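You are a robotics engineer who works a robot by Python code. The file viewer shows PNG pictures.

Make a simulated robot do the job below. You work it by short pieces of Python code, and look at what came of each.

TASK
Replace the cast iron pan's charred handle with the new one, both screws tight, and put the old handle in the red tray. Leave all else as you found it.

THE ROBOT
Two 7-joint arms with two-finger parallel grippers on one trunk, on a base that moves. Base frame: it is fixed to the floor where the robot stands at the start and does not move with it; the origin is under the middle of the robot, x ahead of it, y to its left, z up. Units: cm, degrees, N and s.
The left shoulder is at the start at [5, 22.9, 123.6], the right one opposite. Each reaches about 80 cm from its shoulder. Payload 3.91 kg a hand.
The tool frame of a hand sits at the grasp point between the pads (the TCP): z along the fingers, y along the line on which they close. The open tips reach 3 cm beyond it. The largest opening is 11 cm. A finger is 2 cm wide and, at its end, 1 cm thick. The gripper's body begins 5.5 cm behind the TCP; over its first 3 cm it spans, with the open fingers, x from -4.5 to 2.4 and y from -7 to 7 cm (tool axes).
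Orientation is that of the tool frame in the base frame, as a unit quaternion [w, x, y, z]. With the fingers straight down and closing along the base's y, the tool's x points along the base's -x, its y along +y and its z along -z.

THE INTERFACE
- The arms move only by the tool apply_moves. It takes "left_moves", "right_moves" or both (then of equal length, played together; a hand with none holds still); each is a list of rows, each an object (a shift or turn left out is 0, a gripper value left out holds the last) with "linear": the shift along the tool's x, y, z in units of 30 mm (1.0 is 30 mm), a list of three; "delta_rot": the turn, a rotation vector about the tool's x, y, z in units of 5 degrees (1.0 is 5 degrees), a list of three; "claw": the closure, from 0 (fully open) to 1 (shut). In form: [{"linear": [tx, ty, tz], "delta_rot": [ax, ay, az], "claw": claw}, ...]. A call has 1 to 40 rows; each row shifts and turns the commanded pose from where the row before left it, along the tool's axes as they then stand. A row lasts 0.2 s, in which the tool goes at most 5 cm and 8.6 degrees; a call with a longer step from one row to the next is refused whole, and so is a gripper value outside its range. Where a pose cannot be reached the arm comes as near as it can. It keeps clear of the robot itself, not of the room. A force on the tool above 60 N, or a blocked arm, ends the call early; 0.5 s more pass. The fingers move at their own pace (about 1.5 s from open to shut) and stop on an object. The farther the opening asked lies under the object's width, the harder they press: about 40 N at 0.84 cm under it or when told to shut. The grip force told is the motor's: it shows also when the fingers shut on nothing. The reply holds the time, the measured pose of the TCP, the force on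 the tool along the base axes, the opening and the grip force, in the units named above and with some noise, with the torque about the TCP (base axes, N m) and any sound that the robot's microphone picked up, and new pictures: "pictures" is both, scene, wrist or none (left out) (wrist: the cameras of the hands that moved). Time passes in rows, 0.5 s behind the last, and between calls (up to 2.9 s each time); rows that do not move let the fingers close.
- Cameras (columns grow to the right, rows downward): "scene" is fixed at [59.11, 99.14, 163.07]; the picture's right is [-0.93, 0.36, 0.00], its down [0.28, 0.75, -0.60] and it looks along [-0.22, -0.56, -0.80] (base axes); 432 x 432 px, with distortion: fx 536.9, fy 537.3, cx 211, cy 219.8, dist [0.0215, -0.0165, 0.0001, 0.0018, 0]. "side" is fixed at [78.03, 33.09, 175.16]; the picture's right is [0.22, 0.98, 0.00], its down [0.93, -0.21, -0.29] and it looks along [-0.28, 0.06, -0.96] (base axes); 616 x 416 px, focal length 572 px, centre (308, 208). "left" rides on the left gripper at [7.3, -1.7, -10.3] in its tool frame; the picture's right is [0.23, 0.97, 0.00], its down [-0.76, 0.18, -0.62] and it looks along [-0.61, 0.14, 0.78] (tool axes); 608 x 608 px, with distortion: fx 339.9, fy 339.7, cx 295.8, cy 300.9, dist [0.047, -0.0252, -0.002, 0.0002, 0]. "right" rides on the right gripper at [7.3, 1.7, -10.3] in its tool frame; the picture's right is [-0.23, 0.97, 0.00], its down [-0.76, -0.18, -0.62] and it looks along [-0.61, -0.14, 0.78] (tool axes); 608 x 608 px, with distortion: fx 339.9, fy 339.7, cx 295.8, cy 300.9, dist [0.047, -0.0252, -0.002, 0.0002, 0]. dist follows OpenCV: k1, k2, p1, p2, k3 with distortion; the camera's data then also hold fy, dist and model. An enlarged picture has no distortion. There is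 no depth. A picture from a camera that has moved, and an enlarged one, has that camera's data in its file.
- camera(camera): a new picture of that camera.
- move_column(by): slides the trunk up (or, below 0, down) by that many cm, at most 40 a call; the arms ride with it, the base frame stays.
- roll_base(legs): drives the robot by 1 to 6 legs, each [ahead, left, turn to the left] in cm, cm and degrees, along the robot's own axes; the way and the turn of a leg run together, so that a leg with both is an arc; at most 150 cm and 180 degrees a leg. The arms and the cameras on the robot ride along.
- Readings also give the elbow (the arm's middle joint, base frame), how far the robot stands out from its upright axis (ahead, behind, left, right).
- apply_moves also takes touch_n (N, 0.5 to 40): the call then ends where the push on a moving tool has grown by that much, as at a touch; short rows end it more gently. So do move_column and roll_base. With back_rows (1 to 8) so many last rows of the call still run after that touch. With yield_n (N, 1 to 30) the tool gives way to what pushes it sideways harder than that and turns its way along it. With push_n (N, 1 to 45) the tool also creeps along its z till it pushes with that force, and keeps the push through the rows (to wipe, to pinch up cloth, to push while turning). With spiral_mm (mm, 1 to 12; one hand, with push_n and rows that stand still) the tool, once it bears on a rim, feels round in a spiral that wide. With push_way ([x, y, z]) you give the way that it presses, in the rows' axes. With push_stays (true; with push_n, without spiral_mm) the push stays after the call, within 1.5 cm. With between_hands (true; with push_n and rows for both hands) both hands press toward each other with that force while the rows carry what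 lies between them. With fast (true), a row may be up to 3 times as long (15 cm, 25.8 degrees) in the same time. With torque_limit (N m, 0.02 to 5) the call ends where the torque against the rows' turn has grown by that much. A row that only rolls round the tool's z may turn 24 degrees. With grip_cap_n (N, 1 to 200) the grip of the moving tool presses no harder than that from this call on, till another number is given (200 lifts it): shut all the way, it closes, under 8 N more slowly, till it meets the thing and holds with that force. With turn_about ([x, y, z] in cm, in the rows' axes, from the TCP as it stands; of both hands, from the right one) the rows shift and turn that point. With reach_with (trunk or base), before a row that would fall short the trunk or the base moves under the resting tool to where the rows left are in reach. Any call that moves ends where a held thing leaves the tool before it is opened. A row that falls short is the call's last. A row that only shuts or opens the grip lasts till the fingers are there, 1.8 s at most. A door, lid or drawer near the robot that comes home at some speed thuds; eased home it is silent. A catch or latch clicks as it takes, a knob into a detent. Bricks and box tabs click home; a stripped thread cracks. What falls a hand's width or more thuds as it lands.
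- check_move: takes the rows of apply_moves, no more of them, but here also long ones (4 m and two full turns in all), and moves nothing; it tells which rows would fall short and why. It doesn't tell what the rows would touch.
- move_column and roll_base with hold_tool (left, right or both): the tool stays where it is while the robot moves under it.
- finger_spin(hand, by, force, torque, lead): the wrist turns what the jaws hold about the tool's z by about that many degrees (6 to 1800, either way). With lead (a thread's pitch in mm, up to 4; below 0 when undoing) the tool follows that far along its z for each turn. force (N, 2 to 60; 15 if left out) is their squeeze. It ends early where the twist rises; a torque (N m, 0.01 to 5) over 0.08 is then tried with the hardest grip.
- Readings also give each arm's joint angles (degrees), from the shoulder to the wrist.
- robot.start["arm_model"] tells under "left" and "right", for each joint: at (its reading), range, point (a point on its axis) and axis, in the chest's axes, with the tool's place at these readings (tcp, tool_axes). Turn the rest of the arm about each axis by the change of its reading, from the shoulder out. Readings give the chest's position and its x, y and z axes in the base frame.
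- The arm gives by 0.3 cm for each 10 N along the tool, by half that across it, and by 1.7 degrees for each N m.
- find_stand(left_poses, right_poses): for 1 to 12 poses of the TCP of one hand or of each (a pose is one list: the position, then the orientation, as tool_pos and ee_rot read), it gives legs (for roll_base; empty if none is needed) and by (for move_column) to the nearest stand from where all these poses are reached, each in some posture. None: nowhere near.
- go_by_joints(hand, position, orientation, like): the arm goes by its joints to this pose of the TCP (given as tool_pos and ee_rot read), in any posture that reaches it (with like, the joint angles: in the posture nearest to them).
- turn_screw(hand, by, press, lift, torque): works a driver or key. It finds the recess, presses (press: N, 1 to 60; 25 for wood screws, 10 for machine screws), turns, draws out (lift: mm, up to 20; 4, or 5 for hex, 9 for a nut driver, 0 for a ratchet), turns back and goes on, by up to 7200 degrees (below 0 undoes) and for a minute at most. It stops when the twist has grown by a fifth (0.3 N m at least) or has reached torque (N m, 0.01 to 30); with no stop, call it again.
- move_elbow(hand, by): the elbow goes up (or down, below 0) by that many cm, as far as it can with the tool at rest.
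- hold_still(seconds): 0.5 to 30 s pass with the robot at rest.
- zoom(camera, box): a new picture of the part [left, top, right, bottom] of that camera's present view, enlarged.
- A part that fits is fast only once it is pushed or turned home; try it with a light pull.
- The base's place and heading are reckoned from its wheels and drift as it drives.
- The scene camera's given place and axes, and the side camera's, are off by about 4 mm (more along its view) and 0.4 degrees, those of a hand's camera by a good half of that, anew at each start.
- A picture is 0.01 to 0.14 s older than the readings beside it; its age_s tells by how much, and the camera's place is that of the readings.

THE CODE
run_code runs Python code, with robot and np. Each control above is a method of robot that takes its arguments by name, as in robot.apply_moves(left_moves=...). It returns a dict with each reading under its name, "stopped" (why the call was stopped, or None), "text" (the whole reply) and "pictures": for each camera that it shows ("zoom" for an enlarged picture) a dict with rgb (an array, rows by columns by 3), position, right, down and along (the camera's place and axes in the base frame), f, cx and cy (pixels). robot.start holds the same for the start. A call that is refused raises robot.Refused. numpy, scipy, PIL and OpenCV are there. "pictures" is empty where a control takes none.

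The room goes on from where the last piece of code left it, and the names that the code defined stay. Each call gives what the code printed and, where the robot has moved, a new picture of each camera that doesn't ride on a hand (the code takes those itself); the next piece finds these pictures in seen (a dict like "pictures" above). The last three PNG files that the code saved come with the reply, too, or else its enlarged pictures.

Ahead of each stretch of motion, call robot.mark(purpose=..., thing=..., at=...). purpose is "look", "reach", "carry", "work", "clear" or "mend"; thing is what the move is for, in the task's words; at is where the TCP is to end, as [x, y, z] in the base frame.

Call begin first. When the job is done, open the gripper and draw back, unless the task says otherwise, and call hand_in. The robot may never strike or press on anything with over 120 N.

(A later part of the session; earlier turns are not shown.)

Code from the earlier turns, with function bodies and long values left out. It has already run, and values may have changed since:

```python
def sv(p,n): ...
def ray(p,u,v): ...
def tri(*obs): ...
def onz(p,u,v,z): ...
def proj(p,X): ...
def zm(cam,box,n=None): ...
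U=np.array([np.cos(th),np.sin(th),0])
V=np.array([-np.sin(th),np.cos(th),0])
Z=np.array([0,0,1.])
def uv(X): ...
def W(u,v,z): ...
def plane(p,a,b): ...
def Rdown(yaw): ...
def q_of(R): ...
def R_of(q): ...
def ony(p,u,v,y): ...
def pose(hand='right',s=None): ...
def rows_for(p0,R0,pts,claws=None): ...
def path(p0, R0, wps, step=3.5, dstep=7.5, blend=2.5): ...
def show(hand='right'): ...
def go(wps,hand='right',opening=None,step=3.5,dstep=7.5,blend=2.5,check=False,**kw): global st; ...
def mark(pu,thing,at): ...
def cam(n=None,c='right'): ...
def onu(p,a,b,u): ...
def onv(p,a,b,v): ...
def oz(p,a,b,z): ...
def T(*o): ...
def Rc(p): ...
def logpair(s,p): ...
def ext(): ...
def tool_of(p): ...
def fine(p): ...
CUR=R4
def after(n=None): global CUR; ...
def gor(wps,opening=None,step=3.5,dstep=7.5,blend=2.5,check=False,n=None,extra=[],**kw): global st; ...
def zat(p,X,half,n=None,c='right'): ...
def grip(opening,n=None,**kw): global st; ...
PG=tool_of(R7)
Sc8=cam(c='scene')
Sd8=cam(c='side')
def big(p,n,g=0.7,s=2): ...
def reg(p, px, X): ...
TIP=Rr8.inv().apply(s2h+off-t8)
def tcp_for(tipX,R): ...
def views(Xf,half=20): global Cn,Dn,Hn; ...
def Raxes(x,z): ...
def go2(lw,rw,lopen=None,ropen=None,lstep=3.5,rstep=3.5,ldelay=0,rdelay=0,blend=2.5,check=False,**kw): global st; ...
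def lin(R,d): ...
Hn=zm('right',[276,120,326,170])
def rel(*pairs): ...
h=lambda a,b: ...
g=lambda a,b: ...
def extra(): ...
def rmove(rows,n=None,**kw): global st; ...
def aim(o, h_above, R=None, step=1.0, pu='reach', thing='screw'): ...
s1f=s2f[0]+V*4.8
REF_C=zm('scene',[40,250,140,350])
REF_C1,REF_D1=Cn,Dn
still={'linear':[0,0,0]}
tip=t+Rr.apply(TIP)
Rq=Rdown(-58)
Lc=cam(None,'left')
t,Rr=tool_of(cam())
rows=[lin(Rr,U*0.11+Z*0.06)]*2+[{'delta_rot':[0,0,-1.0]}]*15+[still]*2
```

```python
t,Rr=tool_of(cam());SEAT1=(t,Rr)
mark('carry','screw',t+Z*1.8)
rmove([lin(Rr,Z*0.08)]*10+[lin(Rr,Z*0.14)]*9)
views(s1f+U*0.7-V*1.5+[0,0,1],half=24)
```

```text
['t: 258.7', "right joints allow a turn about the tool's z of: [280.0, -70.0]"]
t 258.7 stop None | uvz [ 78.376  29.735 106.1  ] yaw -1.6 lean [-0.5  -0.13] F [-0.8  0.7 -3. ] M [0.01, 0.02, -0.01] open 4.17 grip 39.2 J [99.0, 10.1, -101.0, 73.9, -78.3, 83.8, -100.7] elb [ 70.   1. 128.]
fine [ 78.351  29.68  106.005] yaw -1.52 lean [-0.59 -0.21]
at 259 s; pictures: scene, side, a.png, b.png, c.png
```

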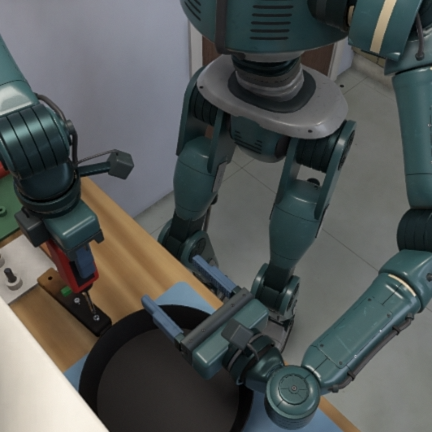

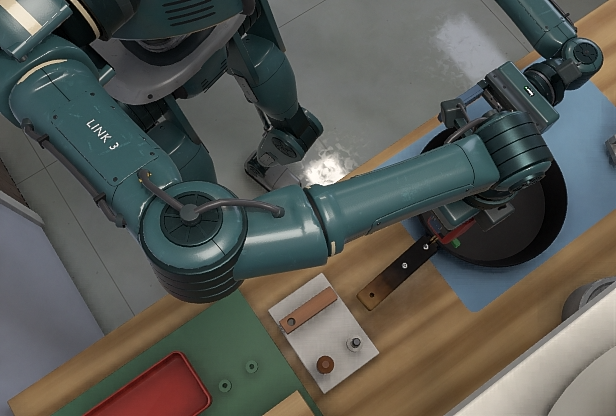

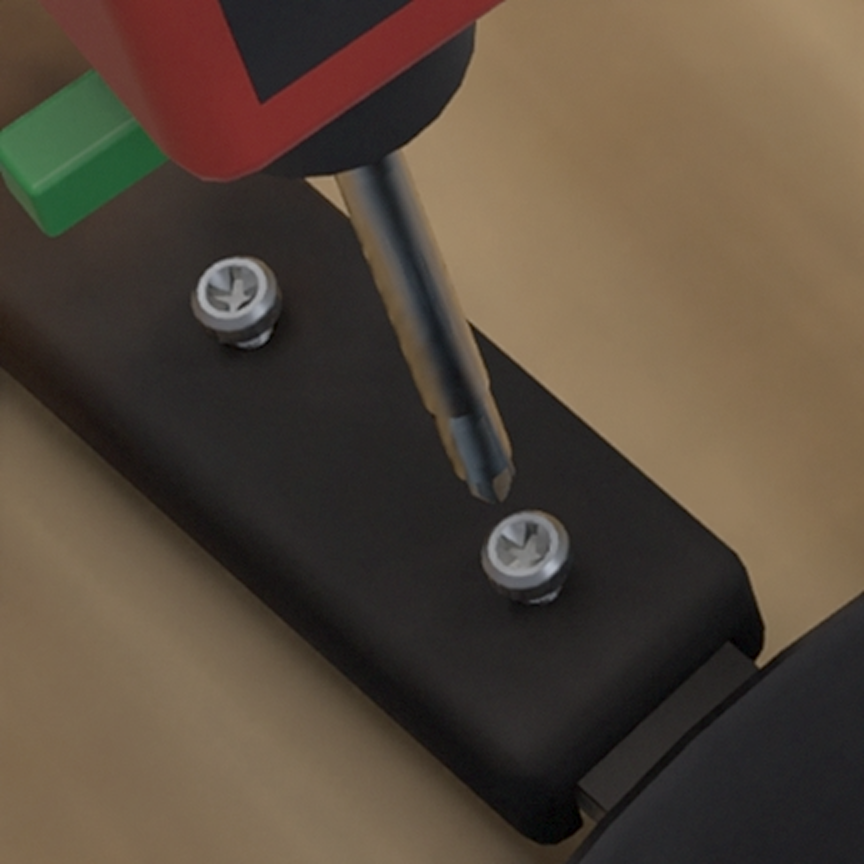

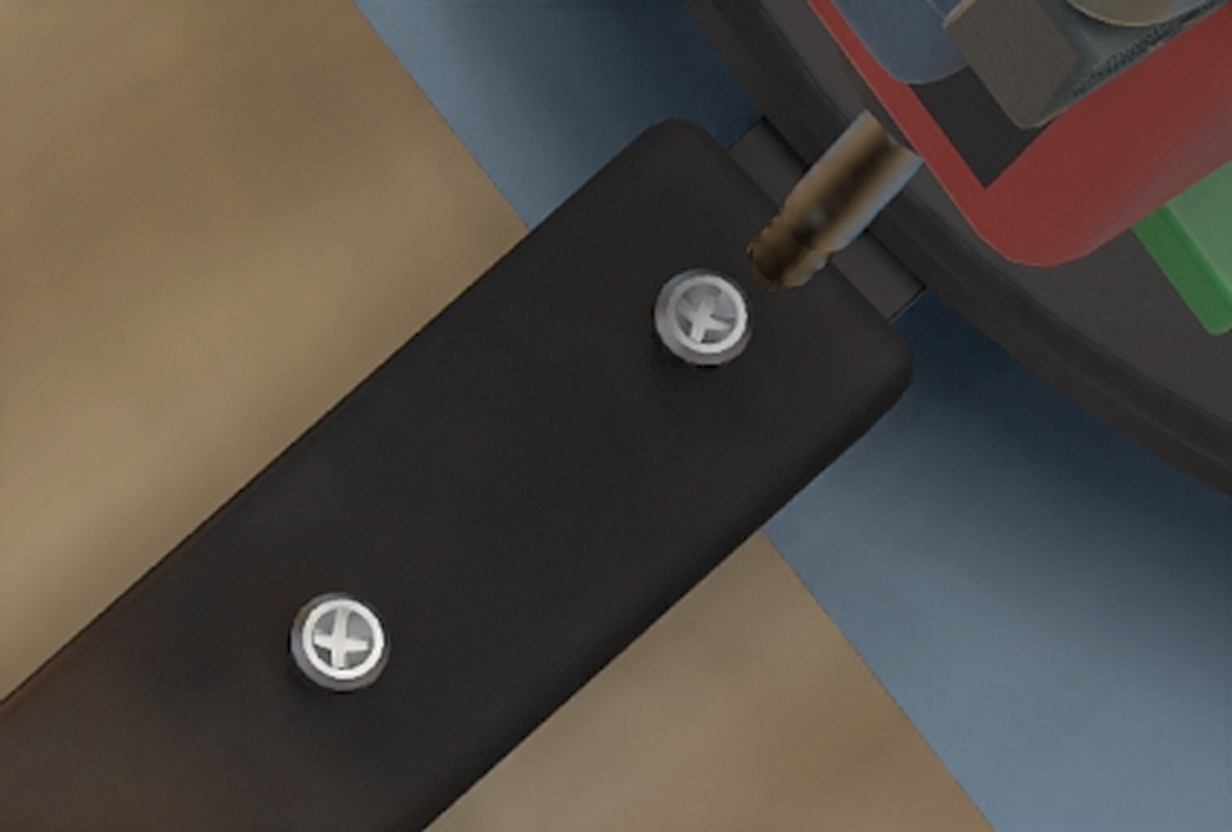

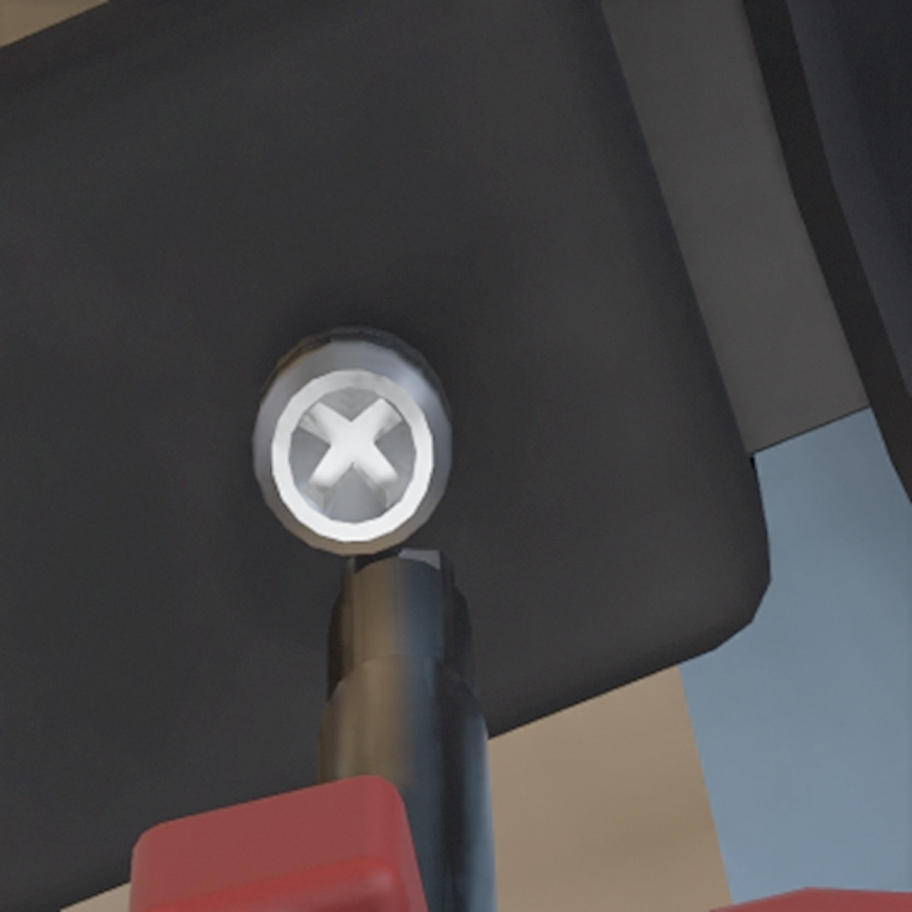

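```python
H_s1,C_s,D_s=Hn,Cn,Dn
Rs_full=CUR;Zs_full=zat(CUR,W(78.8,27.3,86.3),50)
mark('carry','screwdriver',PG[0])
t,Rr=tool_of(CUR)
gor([(t+Z*2.5-V*2,Rr),(W(78.5,2,109.5),PG[1]),(PG[0]+Z*9.5,PG[1]),(PG[0]+Z*7.8,PG[1])],blend=2.0)
Hn=zm('right',[276,120,326,170]);big(Hn,'c.png',0.6,1.5)
```

```text
t 261.8 stop None | uvz [ 87.765  -5.034 107.72 ] yaw 0.5 lean [ 0.11 -0.02] F [ 0.4  0.5 -3.2] M [0.02, 0.01, -0.02] open 4.17 grip 40.1 J [103.1, 57.6, -103.4, 84.2, -83.0, 88.2, -139.5] elb [ 64. -23. 127.]
fine [ 87.957  -4.954 107.61 ] yaw 0.59 lean [ 0.17 -0.05]
at 262 s; pictures: scene, side, c.png
```

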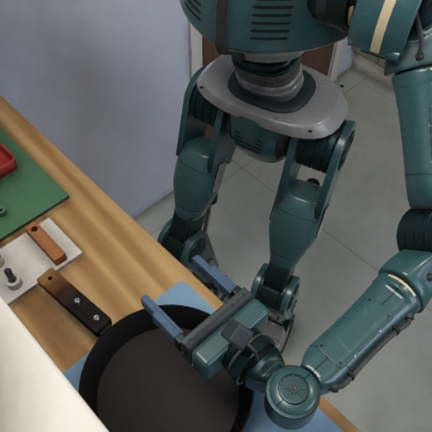

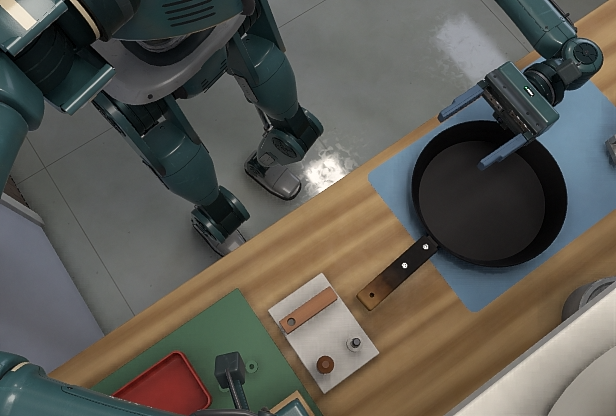

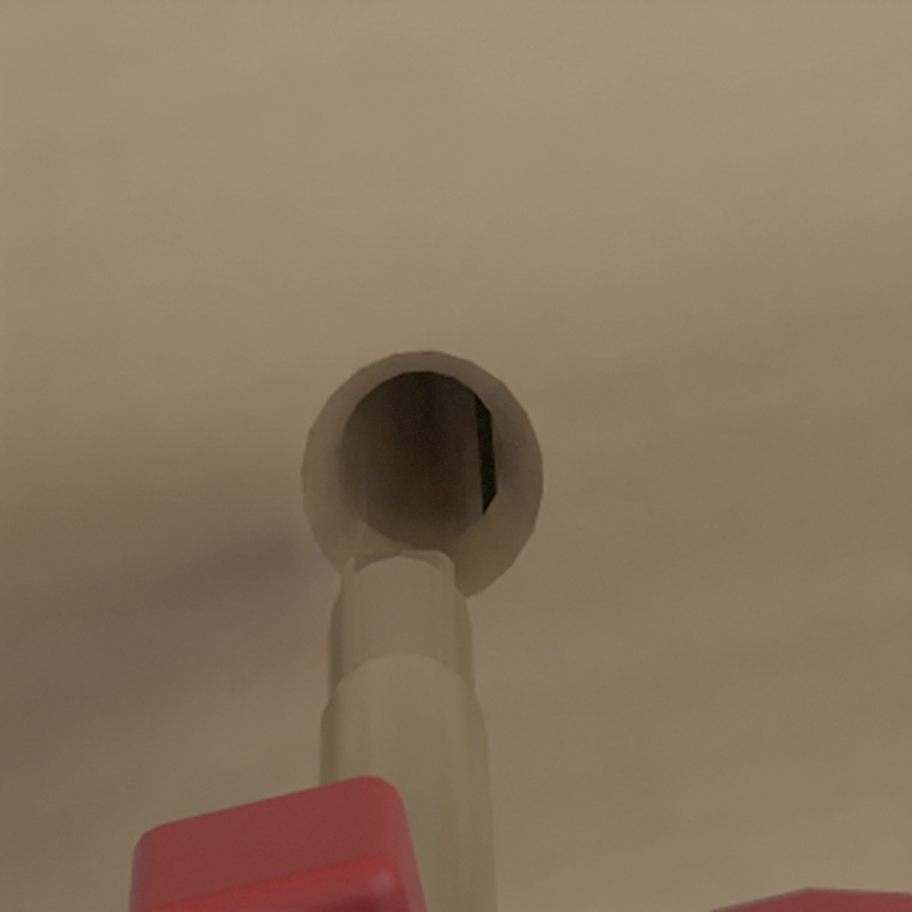

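```python
t,Rr=tool_of(CUR);d=-0.15*U+0.1*V
hole=onz(Hn,*g(422,477),88.1);print(uv(hole),uv(t+Rr.apply(TIP)))
tg=t+d;tg[2]=PG[0][2]
mark('carry','screwdriver',tg)
gor([(t+d-Z*0.8,Rr),(tg+Z*0.6,Rr)],step=1.0,blend=0.3,extra=[lin(Rr,-Z*0.15)]*7,touch_n=4)
```

```text
[88.229 -4.741 88.1  ] [88.242 -4.917 89.2  ]
t 263.6 stop stopped in row 4 (right hand): the force on the tool changed by as much as was asked; the commanded pose now lies on the row's line, as far along as the tool got | uvz [ 87.666  -4.746 105.13 ] yaw 0.6 lean [ 0.7  -0.02] F [ 0.9 -0.2 -1.8] M [0.09, -0.13, 0.0] open 4.17 grip 39.8 J [100.4, 58.1, -103.8, 85.5, -84.6, 85.1, -138.5] elb [ 64. -23. 126.]
fine [ 87.473  -4.822 105.234] yaw 0.59 lean [ 0.62 -0.07]
at 264 s; pictures: scene, side
```

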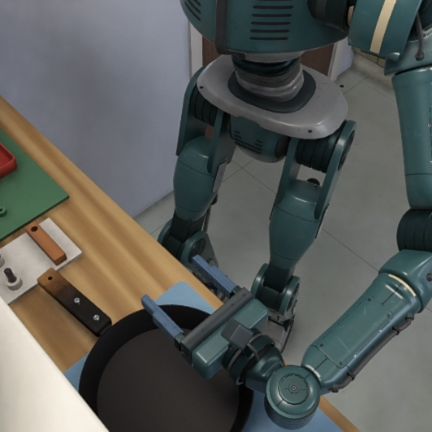

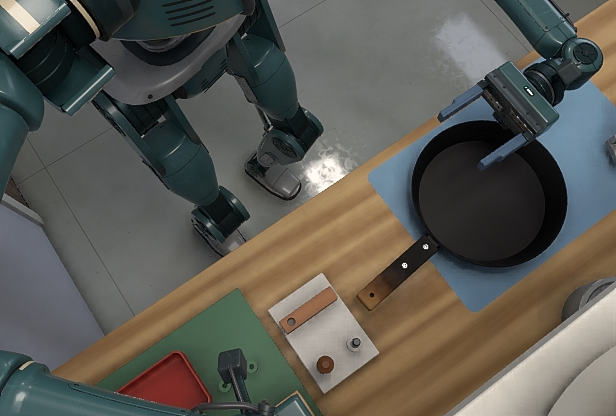

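```python
t,Rr=tool_of(CUR)
rmove([lin(Rr,U*0.25-Z*0.1)]+[lin(Rr,-Z*0.4)]*2+[lin(Rr,-Z*0.5)]*8+[lin(Rr,-Z*0.15)]*7,touch_n=5,n='a.png')
```

```text
['t: 264.7', "right joints allow a turn about the tool's z of: [310.0, -30.0]", "stopped in row 3 (right hand): the force on the tool changed by as much as was asked; the commanded pose now lies on the row's line, as far along as the tool got"]
t 264.7 stop stopped in row 3 (right hand): the force on the tool changed by as much as was asked; the commanded pose now lies on the row's line, as far along as the tool got | uvz [ 87.81   -4.869 105.15 ] yaw 0.7 lean [ 0.2  -0.15] F [-0.5  0.4 -3. ] M [0.02, 0.04, 0.0] open 4.17 grip 39.9 J [100.1, 57.5, -103.6, 84.4, -84.2, 85.5, -139.1] elb [ 64. -23. 126.]
fine [ 87.83   -4.781 105.197] yaw 0.64 lean [ 0.2  -0.03]
at 265 s; pictures: scene, side, a.png
```

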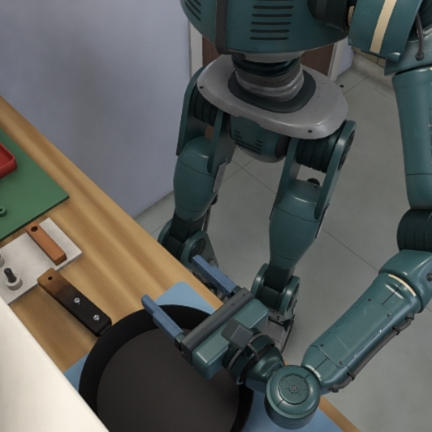

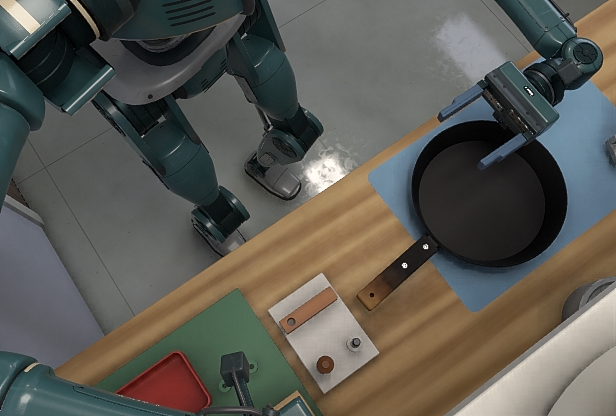

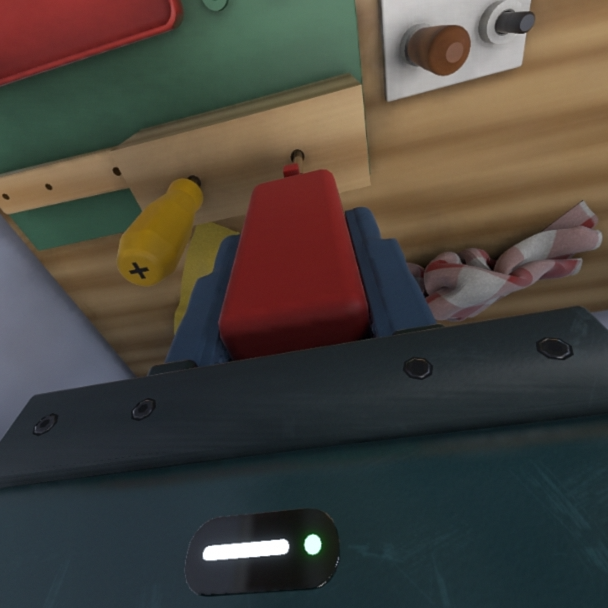

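```python
Hn=zm('right',[276,130,326,180]);big(Hn,'c.png',0.6,1.5)
Lc=cam(None,'left');big(zat(Lc,W(88.5,-4.8,88.5),25,None,'left'),'a.png',0.6,1.5)
```

```text
at 265 s; pictures: c.png, a.png
```

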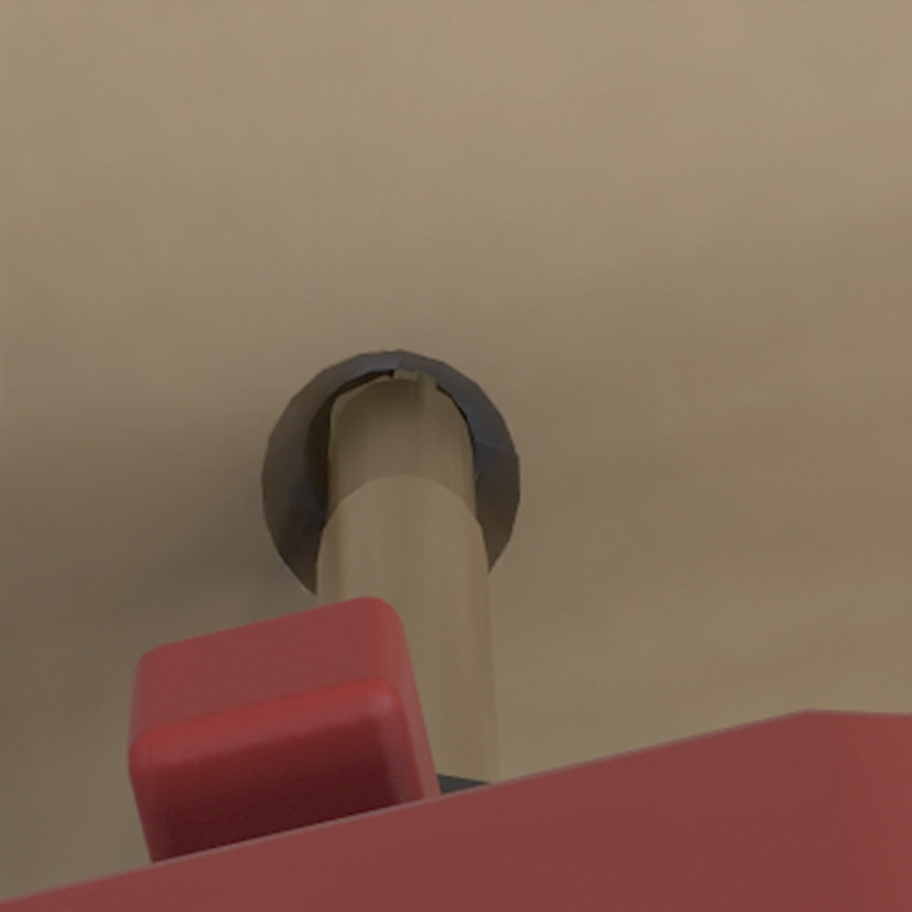

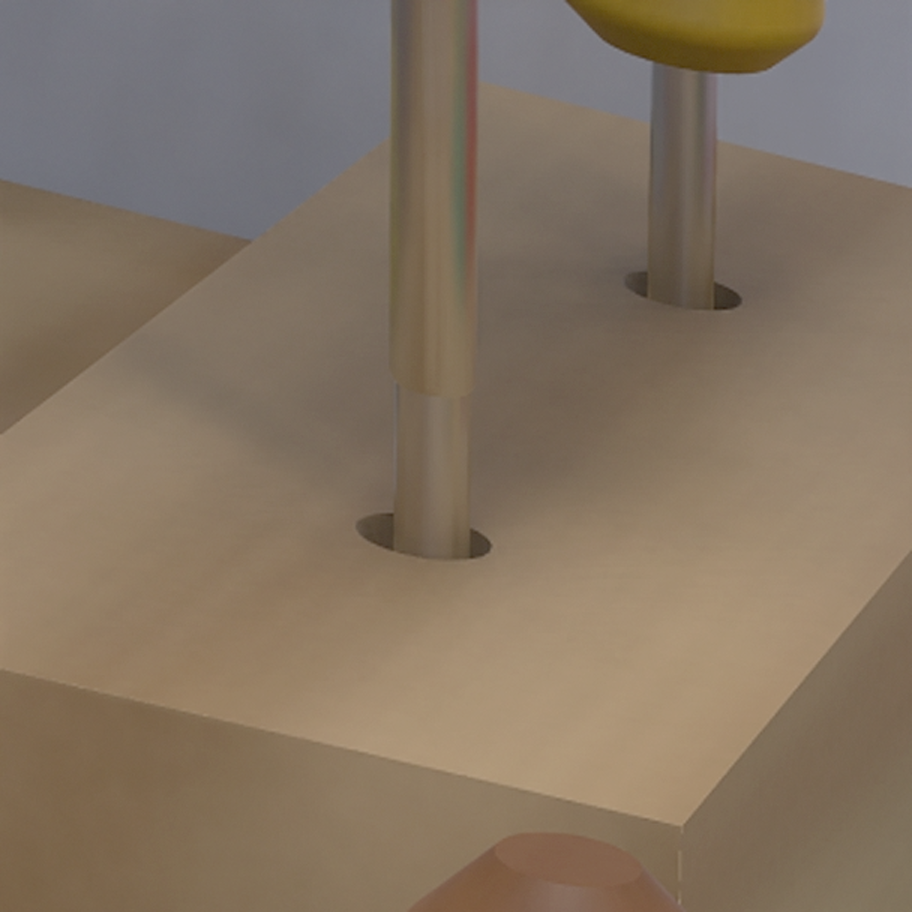

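```python
t,Rr=tool_of(CUR)
rmove([lin(Rr,U*0.09-V*0.06)]+[lin(Rr,-Z*0.15)]*5+[lin(Rr,-Z*0.25)]*6+[lin(Rr,-Z*0.45)]*6+[lin(Rr,-Z*0.12)]*8,touch_n=6)
Hn=zm('right',[276,130,326,180]);big(Hn,'c.png',0.6,1.5)
big(zat(Lc,W(88.5,-4.8,89.5),30,None,'left'),'a.png',0.6,1.5)
```

```text
['t: 266.2', "right joints allow a turn about the tool's z of: [310.0, -30.0]", "stopped in row 5 (right hand): the force on the tool changed by as much as was asked; the commanded pose now lies on the row's line, as far along as the tool got"]
t 266.2 stop stopped in row 5 (right hand): the force on the tool changed by as much as was asked; the commanded pose now lies on the row's line, as far along as the tool got | uvz [ 87.961  -4.682 105.29 ] yaw 0.7 lean [ 0.09 -0.13] F [ 0.3 -0.1 -3.4] M [-0.06, 0.08, 0.02] open 4.17 grip 40.1 J [99.9, 57.2, -103.4, 83.7, -84.2, 85.6, -139.4] elb [ 64. -23. 126.]
fine [ 87.971  -4.771 105.243] yaw 0.53 lean [0.02 0.01]
at 266 s; pictures: scene, side, c.png, a.png
```

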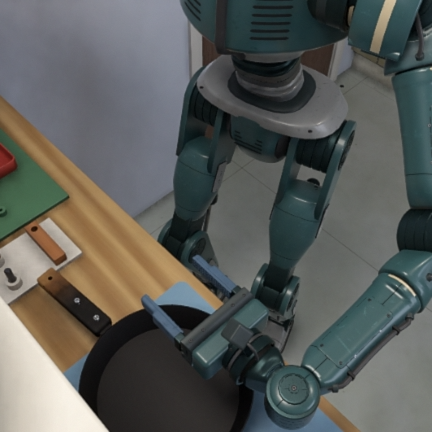

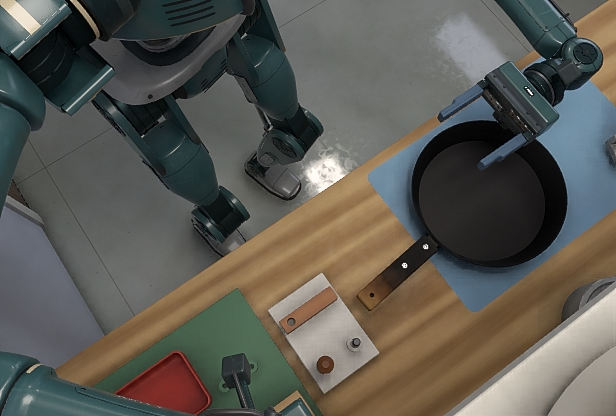

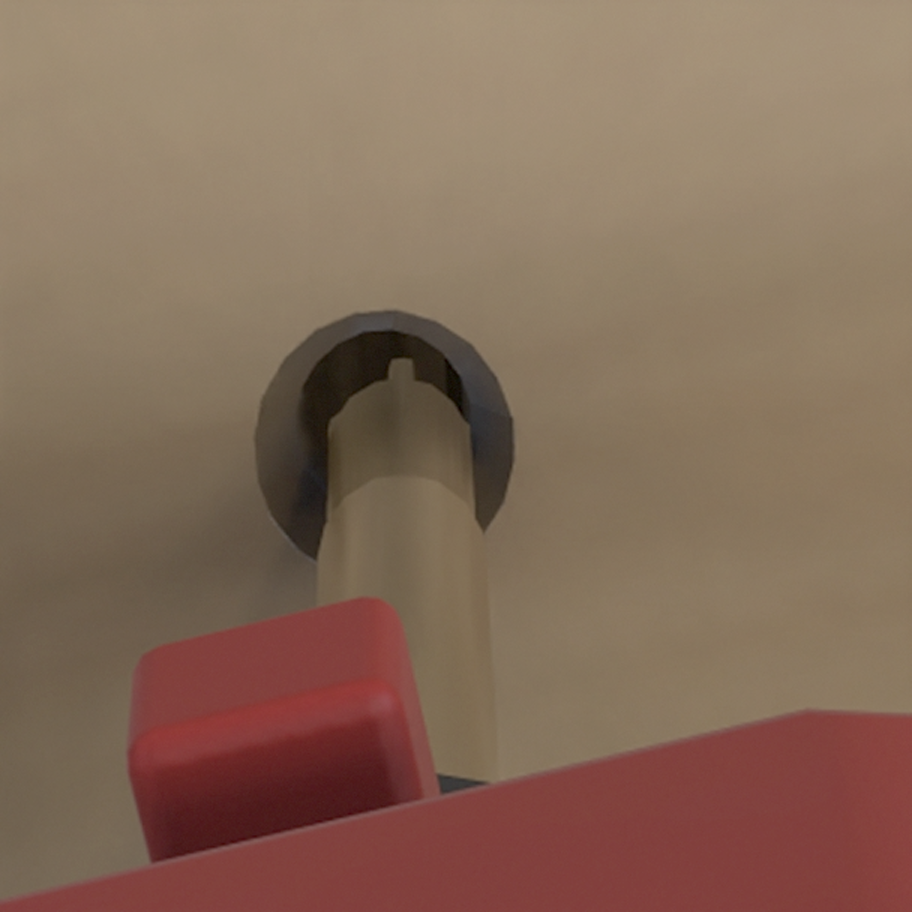

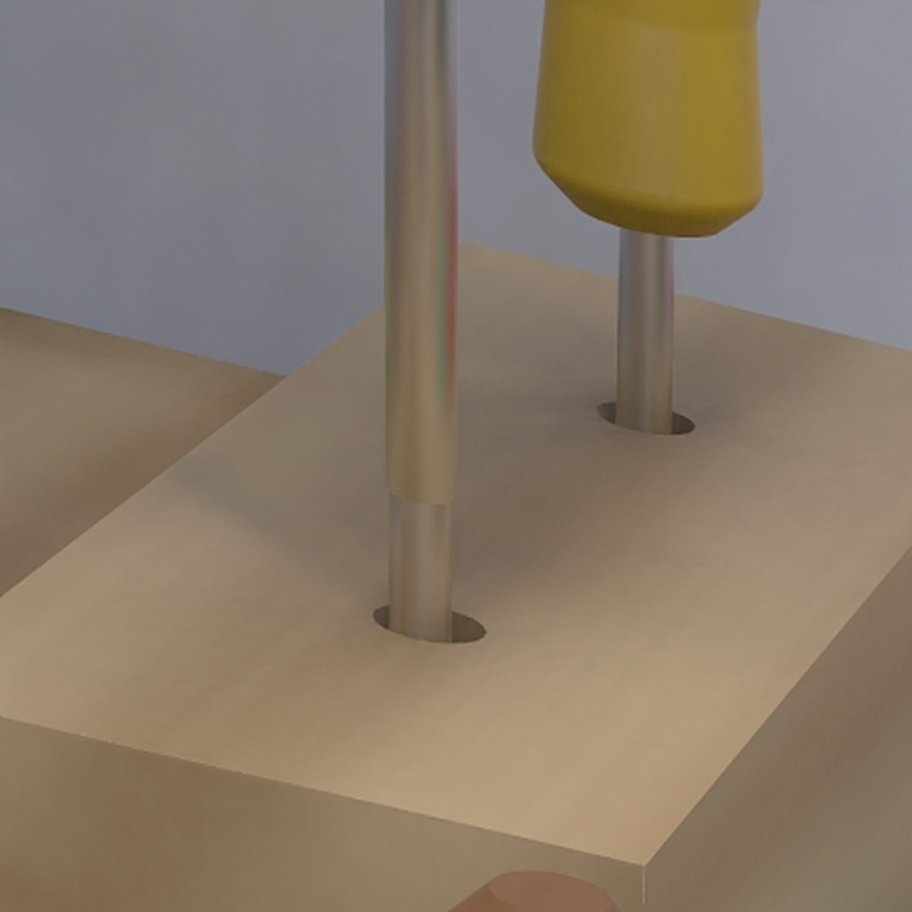

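```python
rmove([still]*4,push_n=7,spiral_mm=2)
Hn=zm('right',[276,130,326,180]);big(Hn,'c.png',0.6,1.5)
big(zat(Lc,W(88.5,-4.8,89.5),30,None,'left'),'a.png',0.6,1.5)
```

```text
['t: 286.8', "right joints allow a turn about the tool's z of: [310.0, -30.0]", 'the right tool went since the first touch: [-0.1, -0.16, 0.0]']
t 286.8 stop None | uvz [87.992 -5.007 99.91 ] yaw -0.2 lean [0.47 0.02] F [0.8 0.2 2.2] M [0.1, 0.01, -0.03] open 4.17 grip 39.5 J [91.7, 57.4, -101.1, 83.7, -88.3, 80.1, -138.2] elb [ 64. -23. 124.]
fine [87.922 -4.965 99.889] yaw -0.35 lean [0.39 0.08]
at 287 s; pictures: scene, side, c.png, a.png
```

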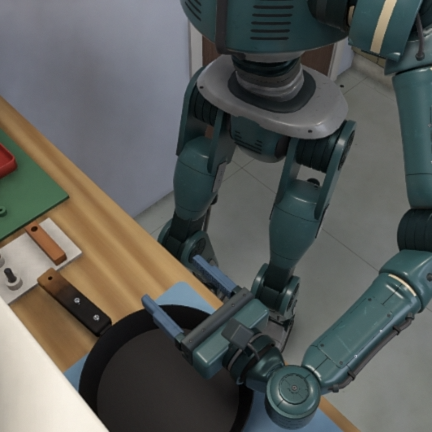

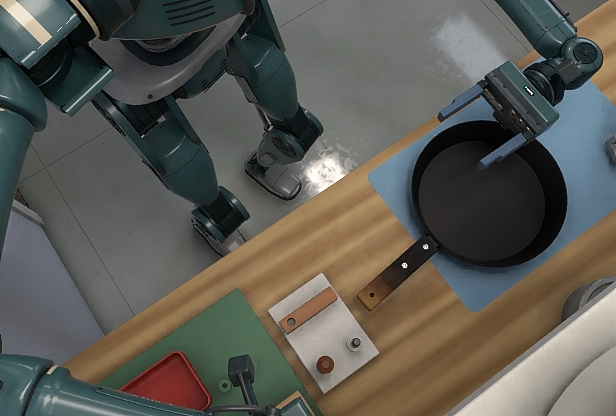

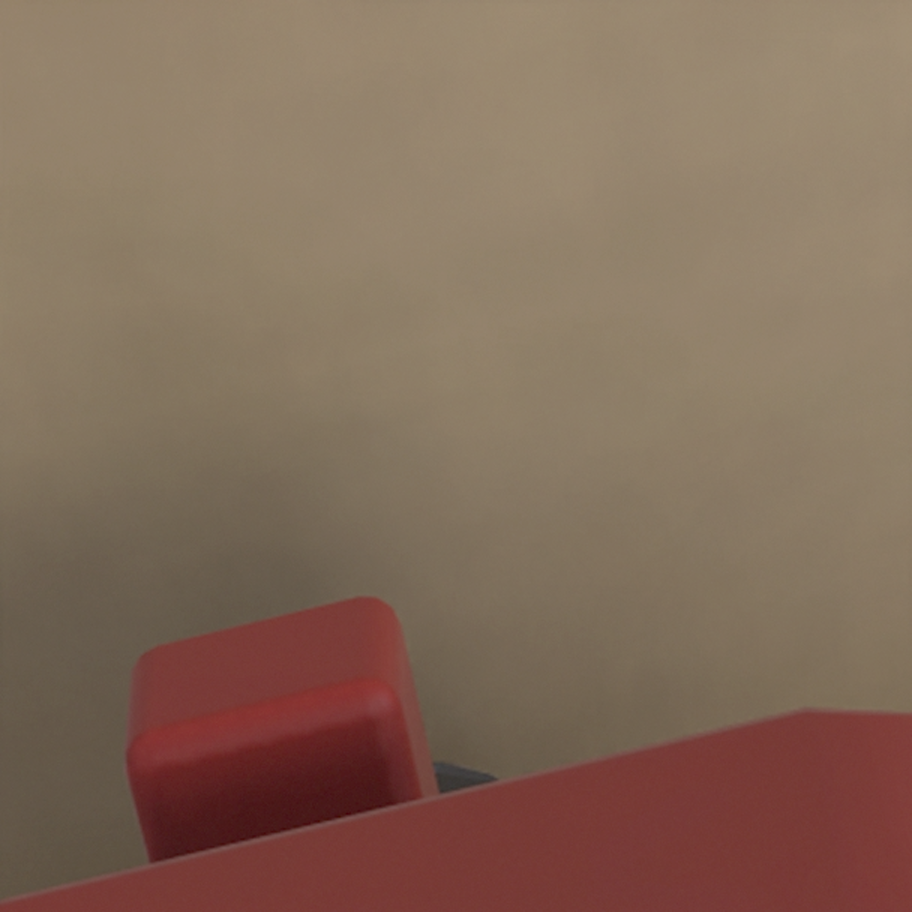

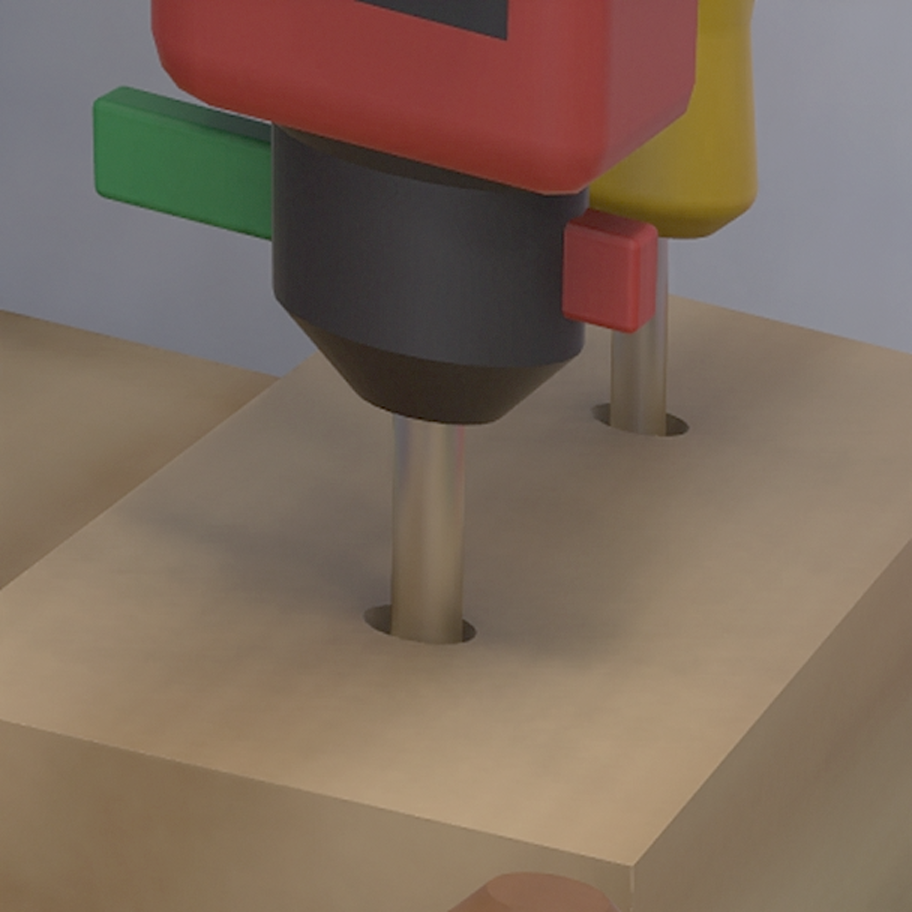

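```python
PG2=tool_of(CUR)
mark('clear','screwdriver',PG2[0]+Z*9)
t,Rr=PG2
rmove([{'claw':1-6/11}]+[lin(Rr,Z*d) for d in (1.5,2.5,2.5,2.5)])
Rk=CUR;Zk=zat(CUR,W(88.1,-4.65,100),90,'a.png')
mark('reach','screw',W(78.95,25.03,89))
gor([(W(82,3,107),Rdown(0)),(W(78.95,25.03,95),Rdown(0)),(W(78.95,25.03,91.2),Rdown(0))],opening=2.2,n='b.png')
Hn=zm('right',[240,150,380,290]);big(Hn,'c.png',0.7,1.5)
```

```text
['t: 289.7', "right joints allow a turn about the tool's z of: [310.0, -30.0]"]
t 289.7 stop None | uvz [ 88.014  -5.005 108.58 ] yaw 0.0 lean [ 0.11 -0.02] F [-0.4  0.1 -0.9] M [-0.03, 0.0, -0.01] open 5.96 grip 0.1 J [99.7, 57.6, -96.8, 83.5, -85.2, 92.0, -139.1] elb [ 64. -23. 127.]
fine [ 87.935  -4.913 108.687] yaw 0.07 lean [ 0.14 -0.06]
t 292.5 stop None | uvz [78.584 24.938 91.22 ] yaw 0.4 lean [ 0.09 -0.13] F [-0.4 -0.4  0. ] M [-0.01, 0.03, 0.0] open 2.18 grip 0.0 J [82.1, 16.8, -103.4, 77.5, -94.3, 73.3, -102.7] elb [ 71.  -2. 119.]
fine [78.61  24.865 91.291] yaw 0.31 lean [ 0.01 -0.16]
at 292 s; pictures: scene, side, a.png, b.png, c.png
```

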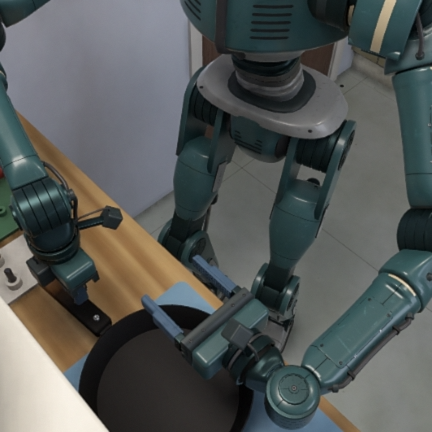

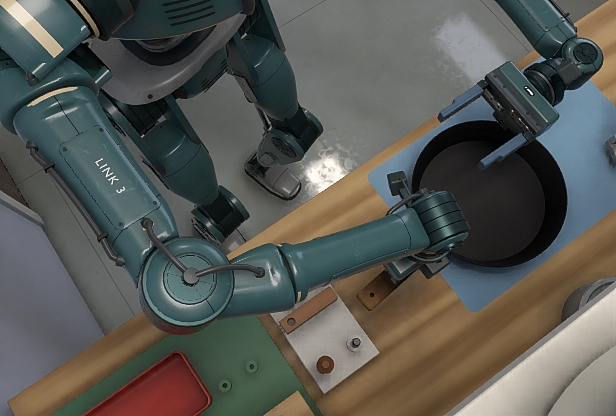

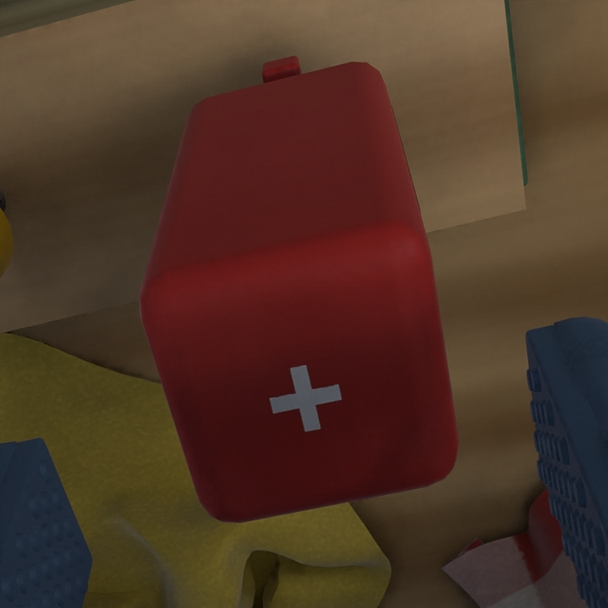

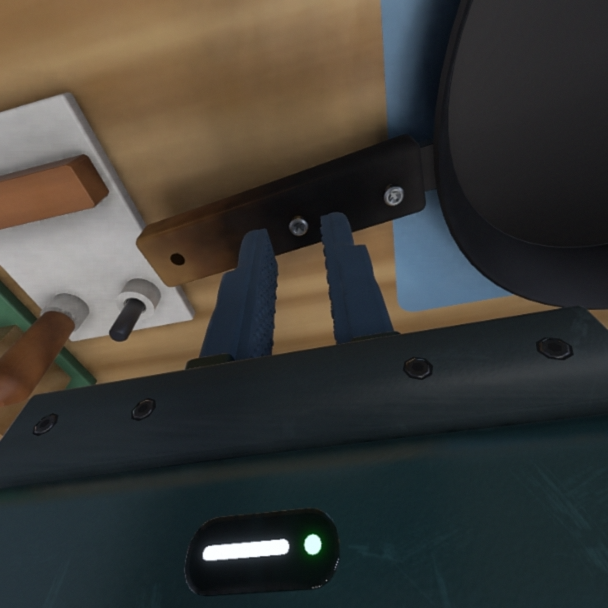

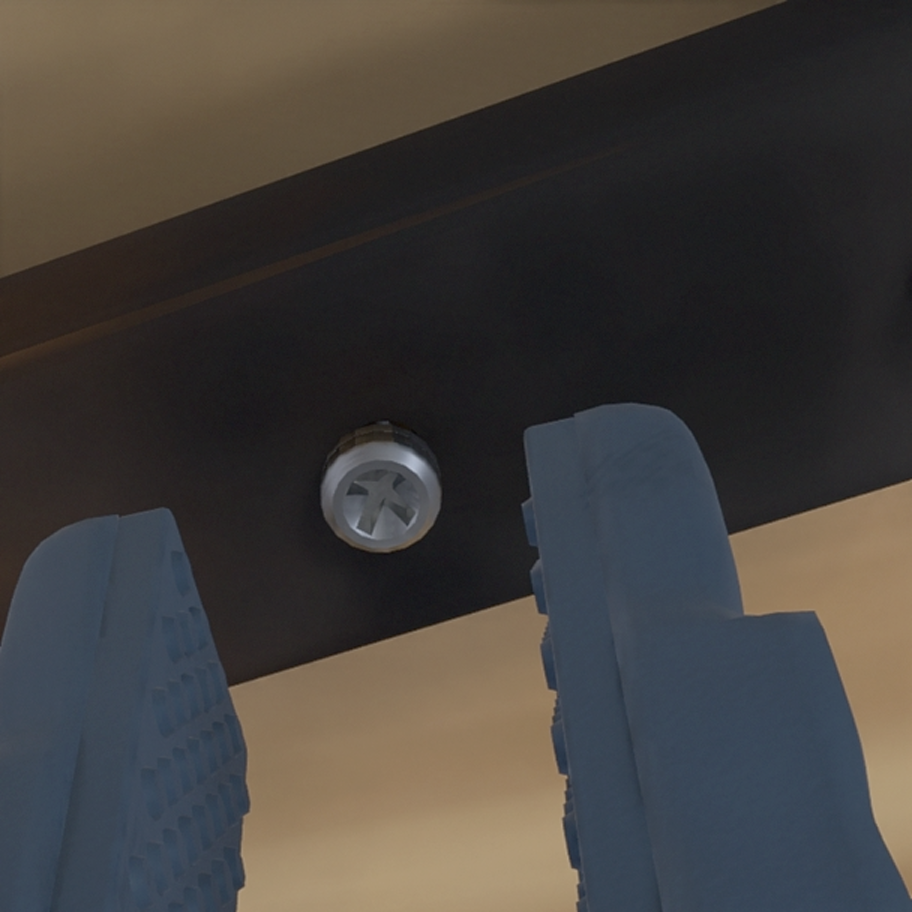

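```python
def totool(p,X):
    t,R=tool_of(p);return R.inv().apply(X-t)
def ontool(p,px,ax,val):
    o,d=ray(p,*px);t,R=tool_of(p);o=R.inv().apply(o-t);d=R.inv().apply(d);return o+d*(val-o[ax])/d[ax]
for px in [(168,508),(527,429),(243,745)]: print(ontool(Hn,g(*px),2,3.0),ontool(Hn,g(*px),0,1.0))
for z in (86.0,86.3): print('screw',oz(Hn,*g(381,503),z),totool(Hn,onz(Hn,*g(381,503),z)))
print(T((Hn,*g(381,503)),(Rs_full,*proj(Rs_full,W(78.9,25.05,86.3)))))
big(Zs_full,'a.png',0.7,1.5)
Cn=zat(Sc8,W(79,24,92),55,None,'scene');big(Cn,'b.png');Dn=zat(Sd8,W(80,24,95),50,None,'side');big(Dn,'c.png')
H10=Hn;R10=CUR
```

```text
[ 1.073 -1.079  3.   ] [ 1.    -1.111  3.156]
[1.082 1.327 3.   ] [1.    1.323 3.177]
[-0.82  -1.077  3.   ] [ 1.    -0.455  0.002]
screw [78.937 24.908 86.   ] [-0.327  0.056  5.291]
screw [78.791 24.94  86.3  ] [-0.181  0.088  4.991]
(array([79.062, 24.9  , 85.715]), [0.024, 0.024])
at 292 s; pictures: a.png, b.png, c.png
```

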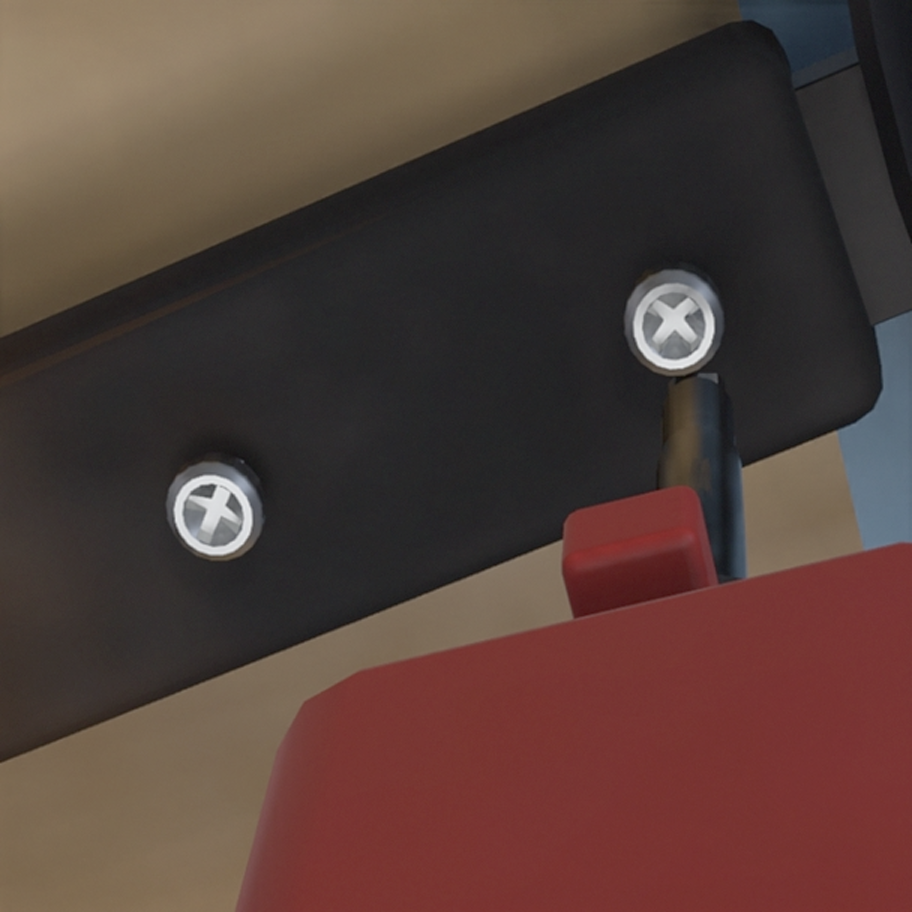

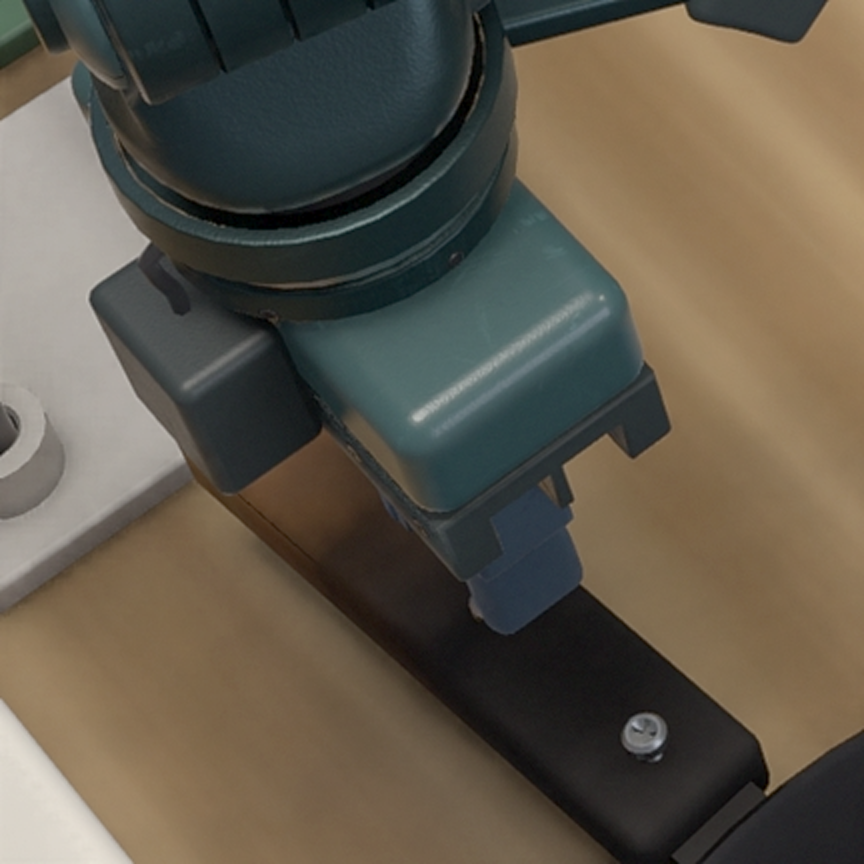

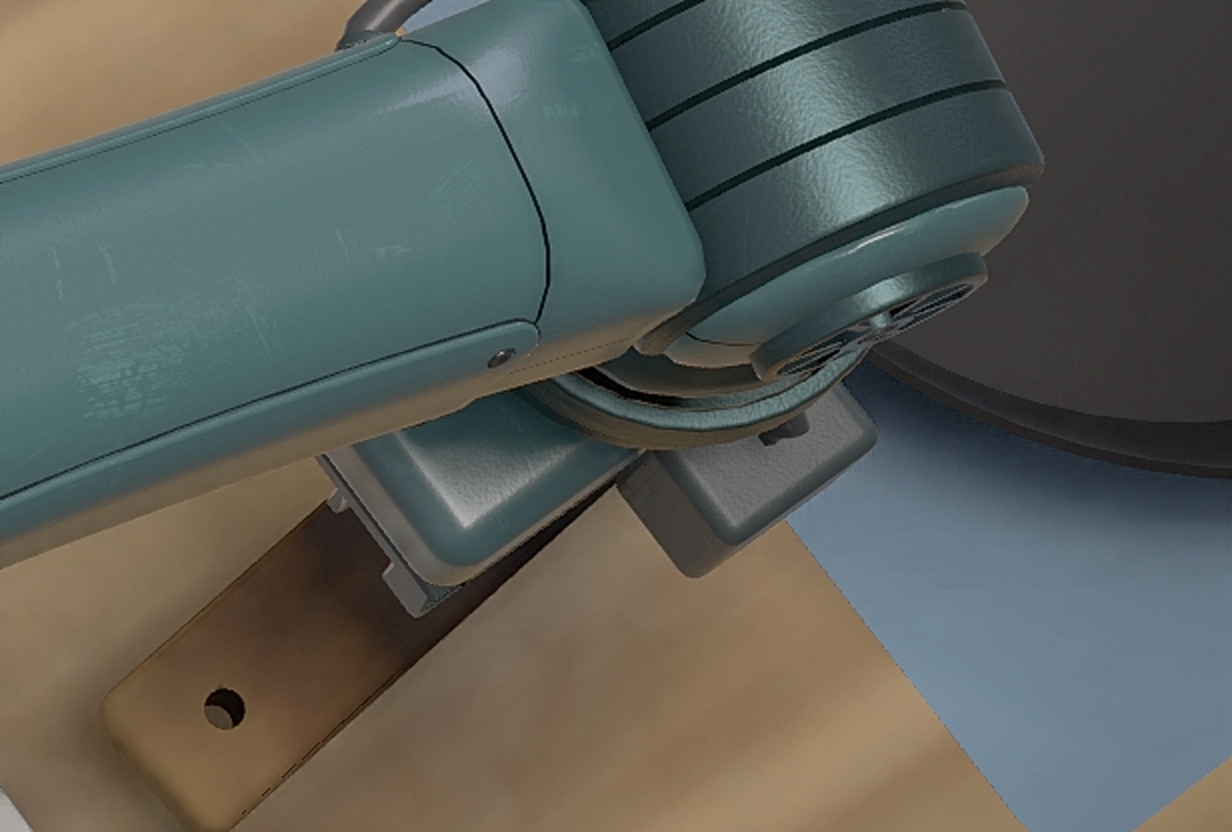

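```python
print(T((H10,*g(381,503)),(Zs_full,*g(214,515))))
t,Rr=tool_of(CUR)
mark('reach','screw',W(78.95,24.85,88.4))
rmove([lin(Rr,U*0.35-V*0.04-Z*1.0),lin(Rr,-Z*0.8),lin(Rr,-Z*0.4)]+[lin(Rr,-Z*0.12)]*14+[lin(Rr,Z*0.2)],touch_n=2.5,back_rows=1)
Hn=zm('right',[260,200,350,290]);big(Hn,'c.png',0.7,1.5)
Cn=zat(Sc8,W(79,24,86),30,None,'scene');big(Cn,'b.png')
```

```text
(array([78.744, 24.95 , 86.395]), [0.0, 0.0])
['t: 295.5', "right joints allow a turn about the tool's z of: [280.0, -60.0]", 'a touch in row 8; it went on from row 18']
t 295.5 stop None | uvz [79.07  24.914 88.74 ] yaw 0.4 lean [ 0.09 -0.13] F [-0.5  0.3 -0.3] M [0.02, 0.01, 0.02] open 2.18 grip 0.0 J [79.5, 15.7, -104.3, 74.1, -95.6, 71.0, -104.3] elb [ 70.  -2. 118.]
fine [79.139 24.894 88.728] yaw 0.38 lean [ 0.23 -0.1 ]
at 296 s; pictures: scene, side, c.png, b.png
```

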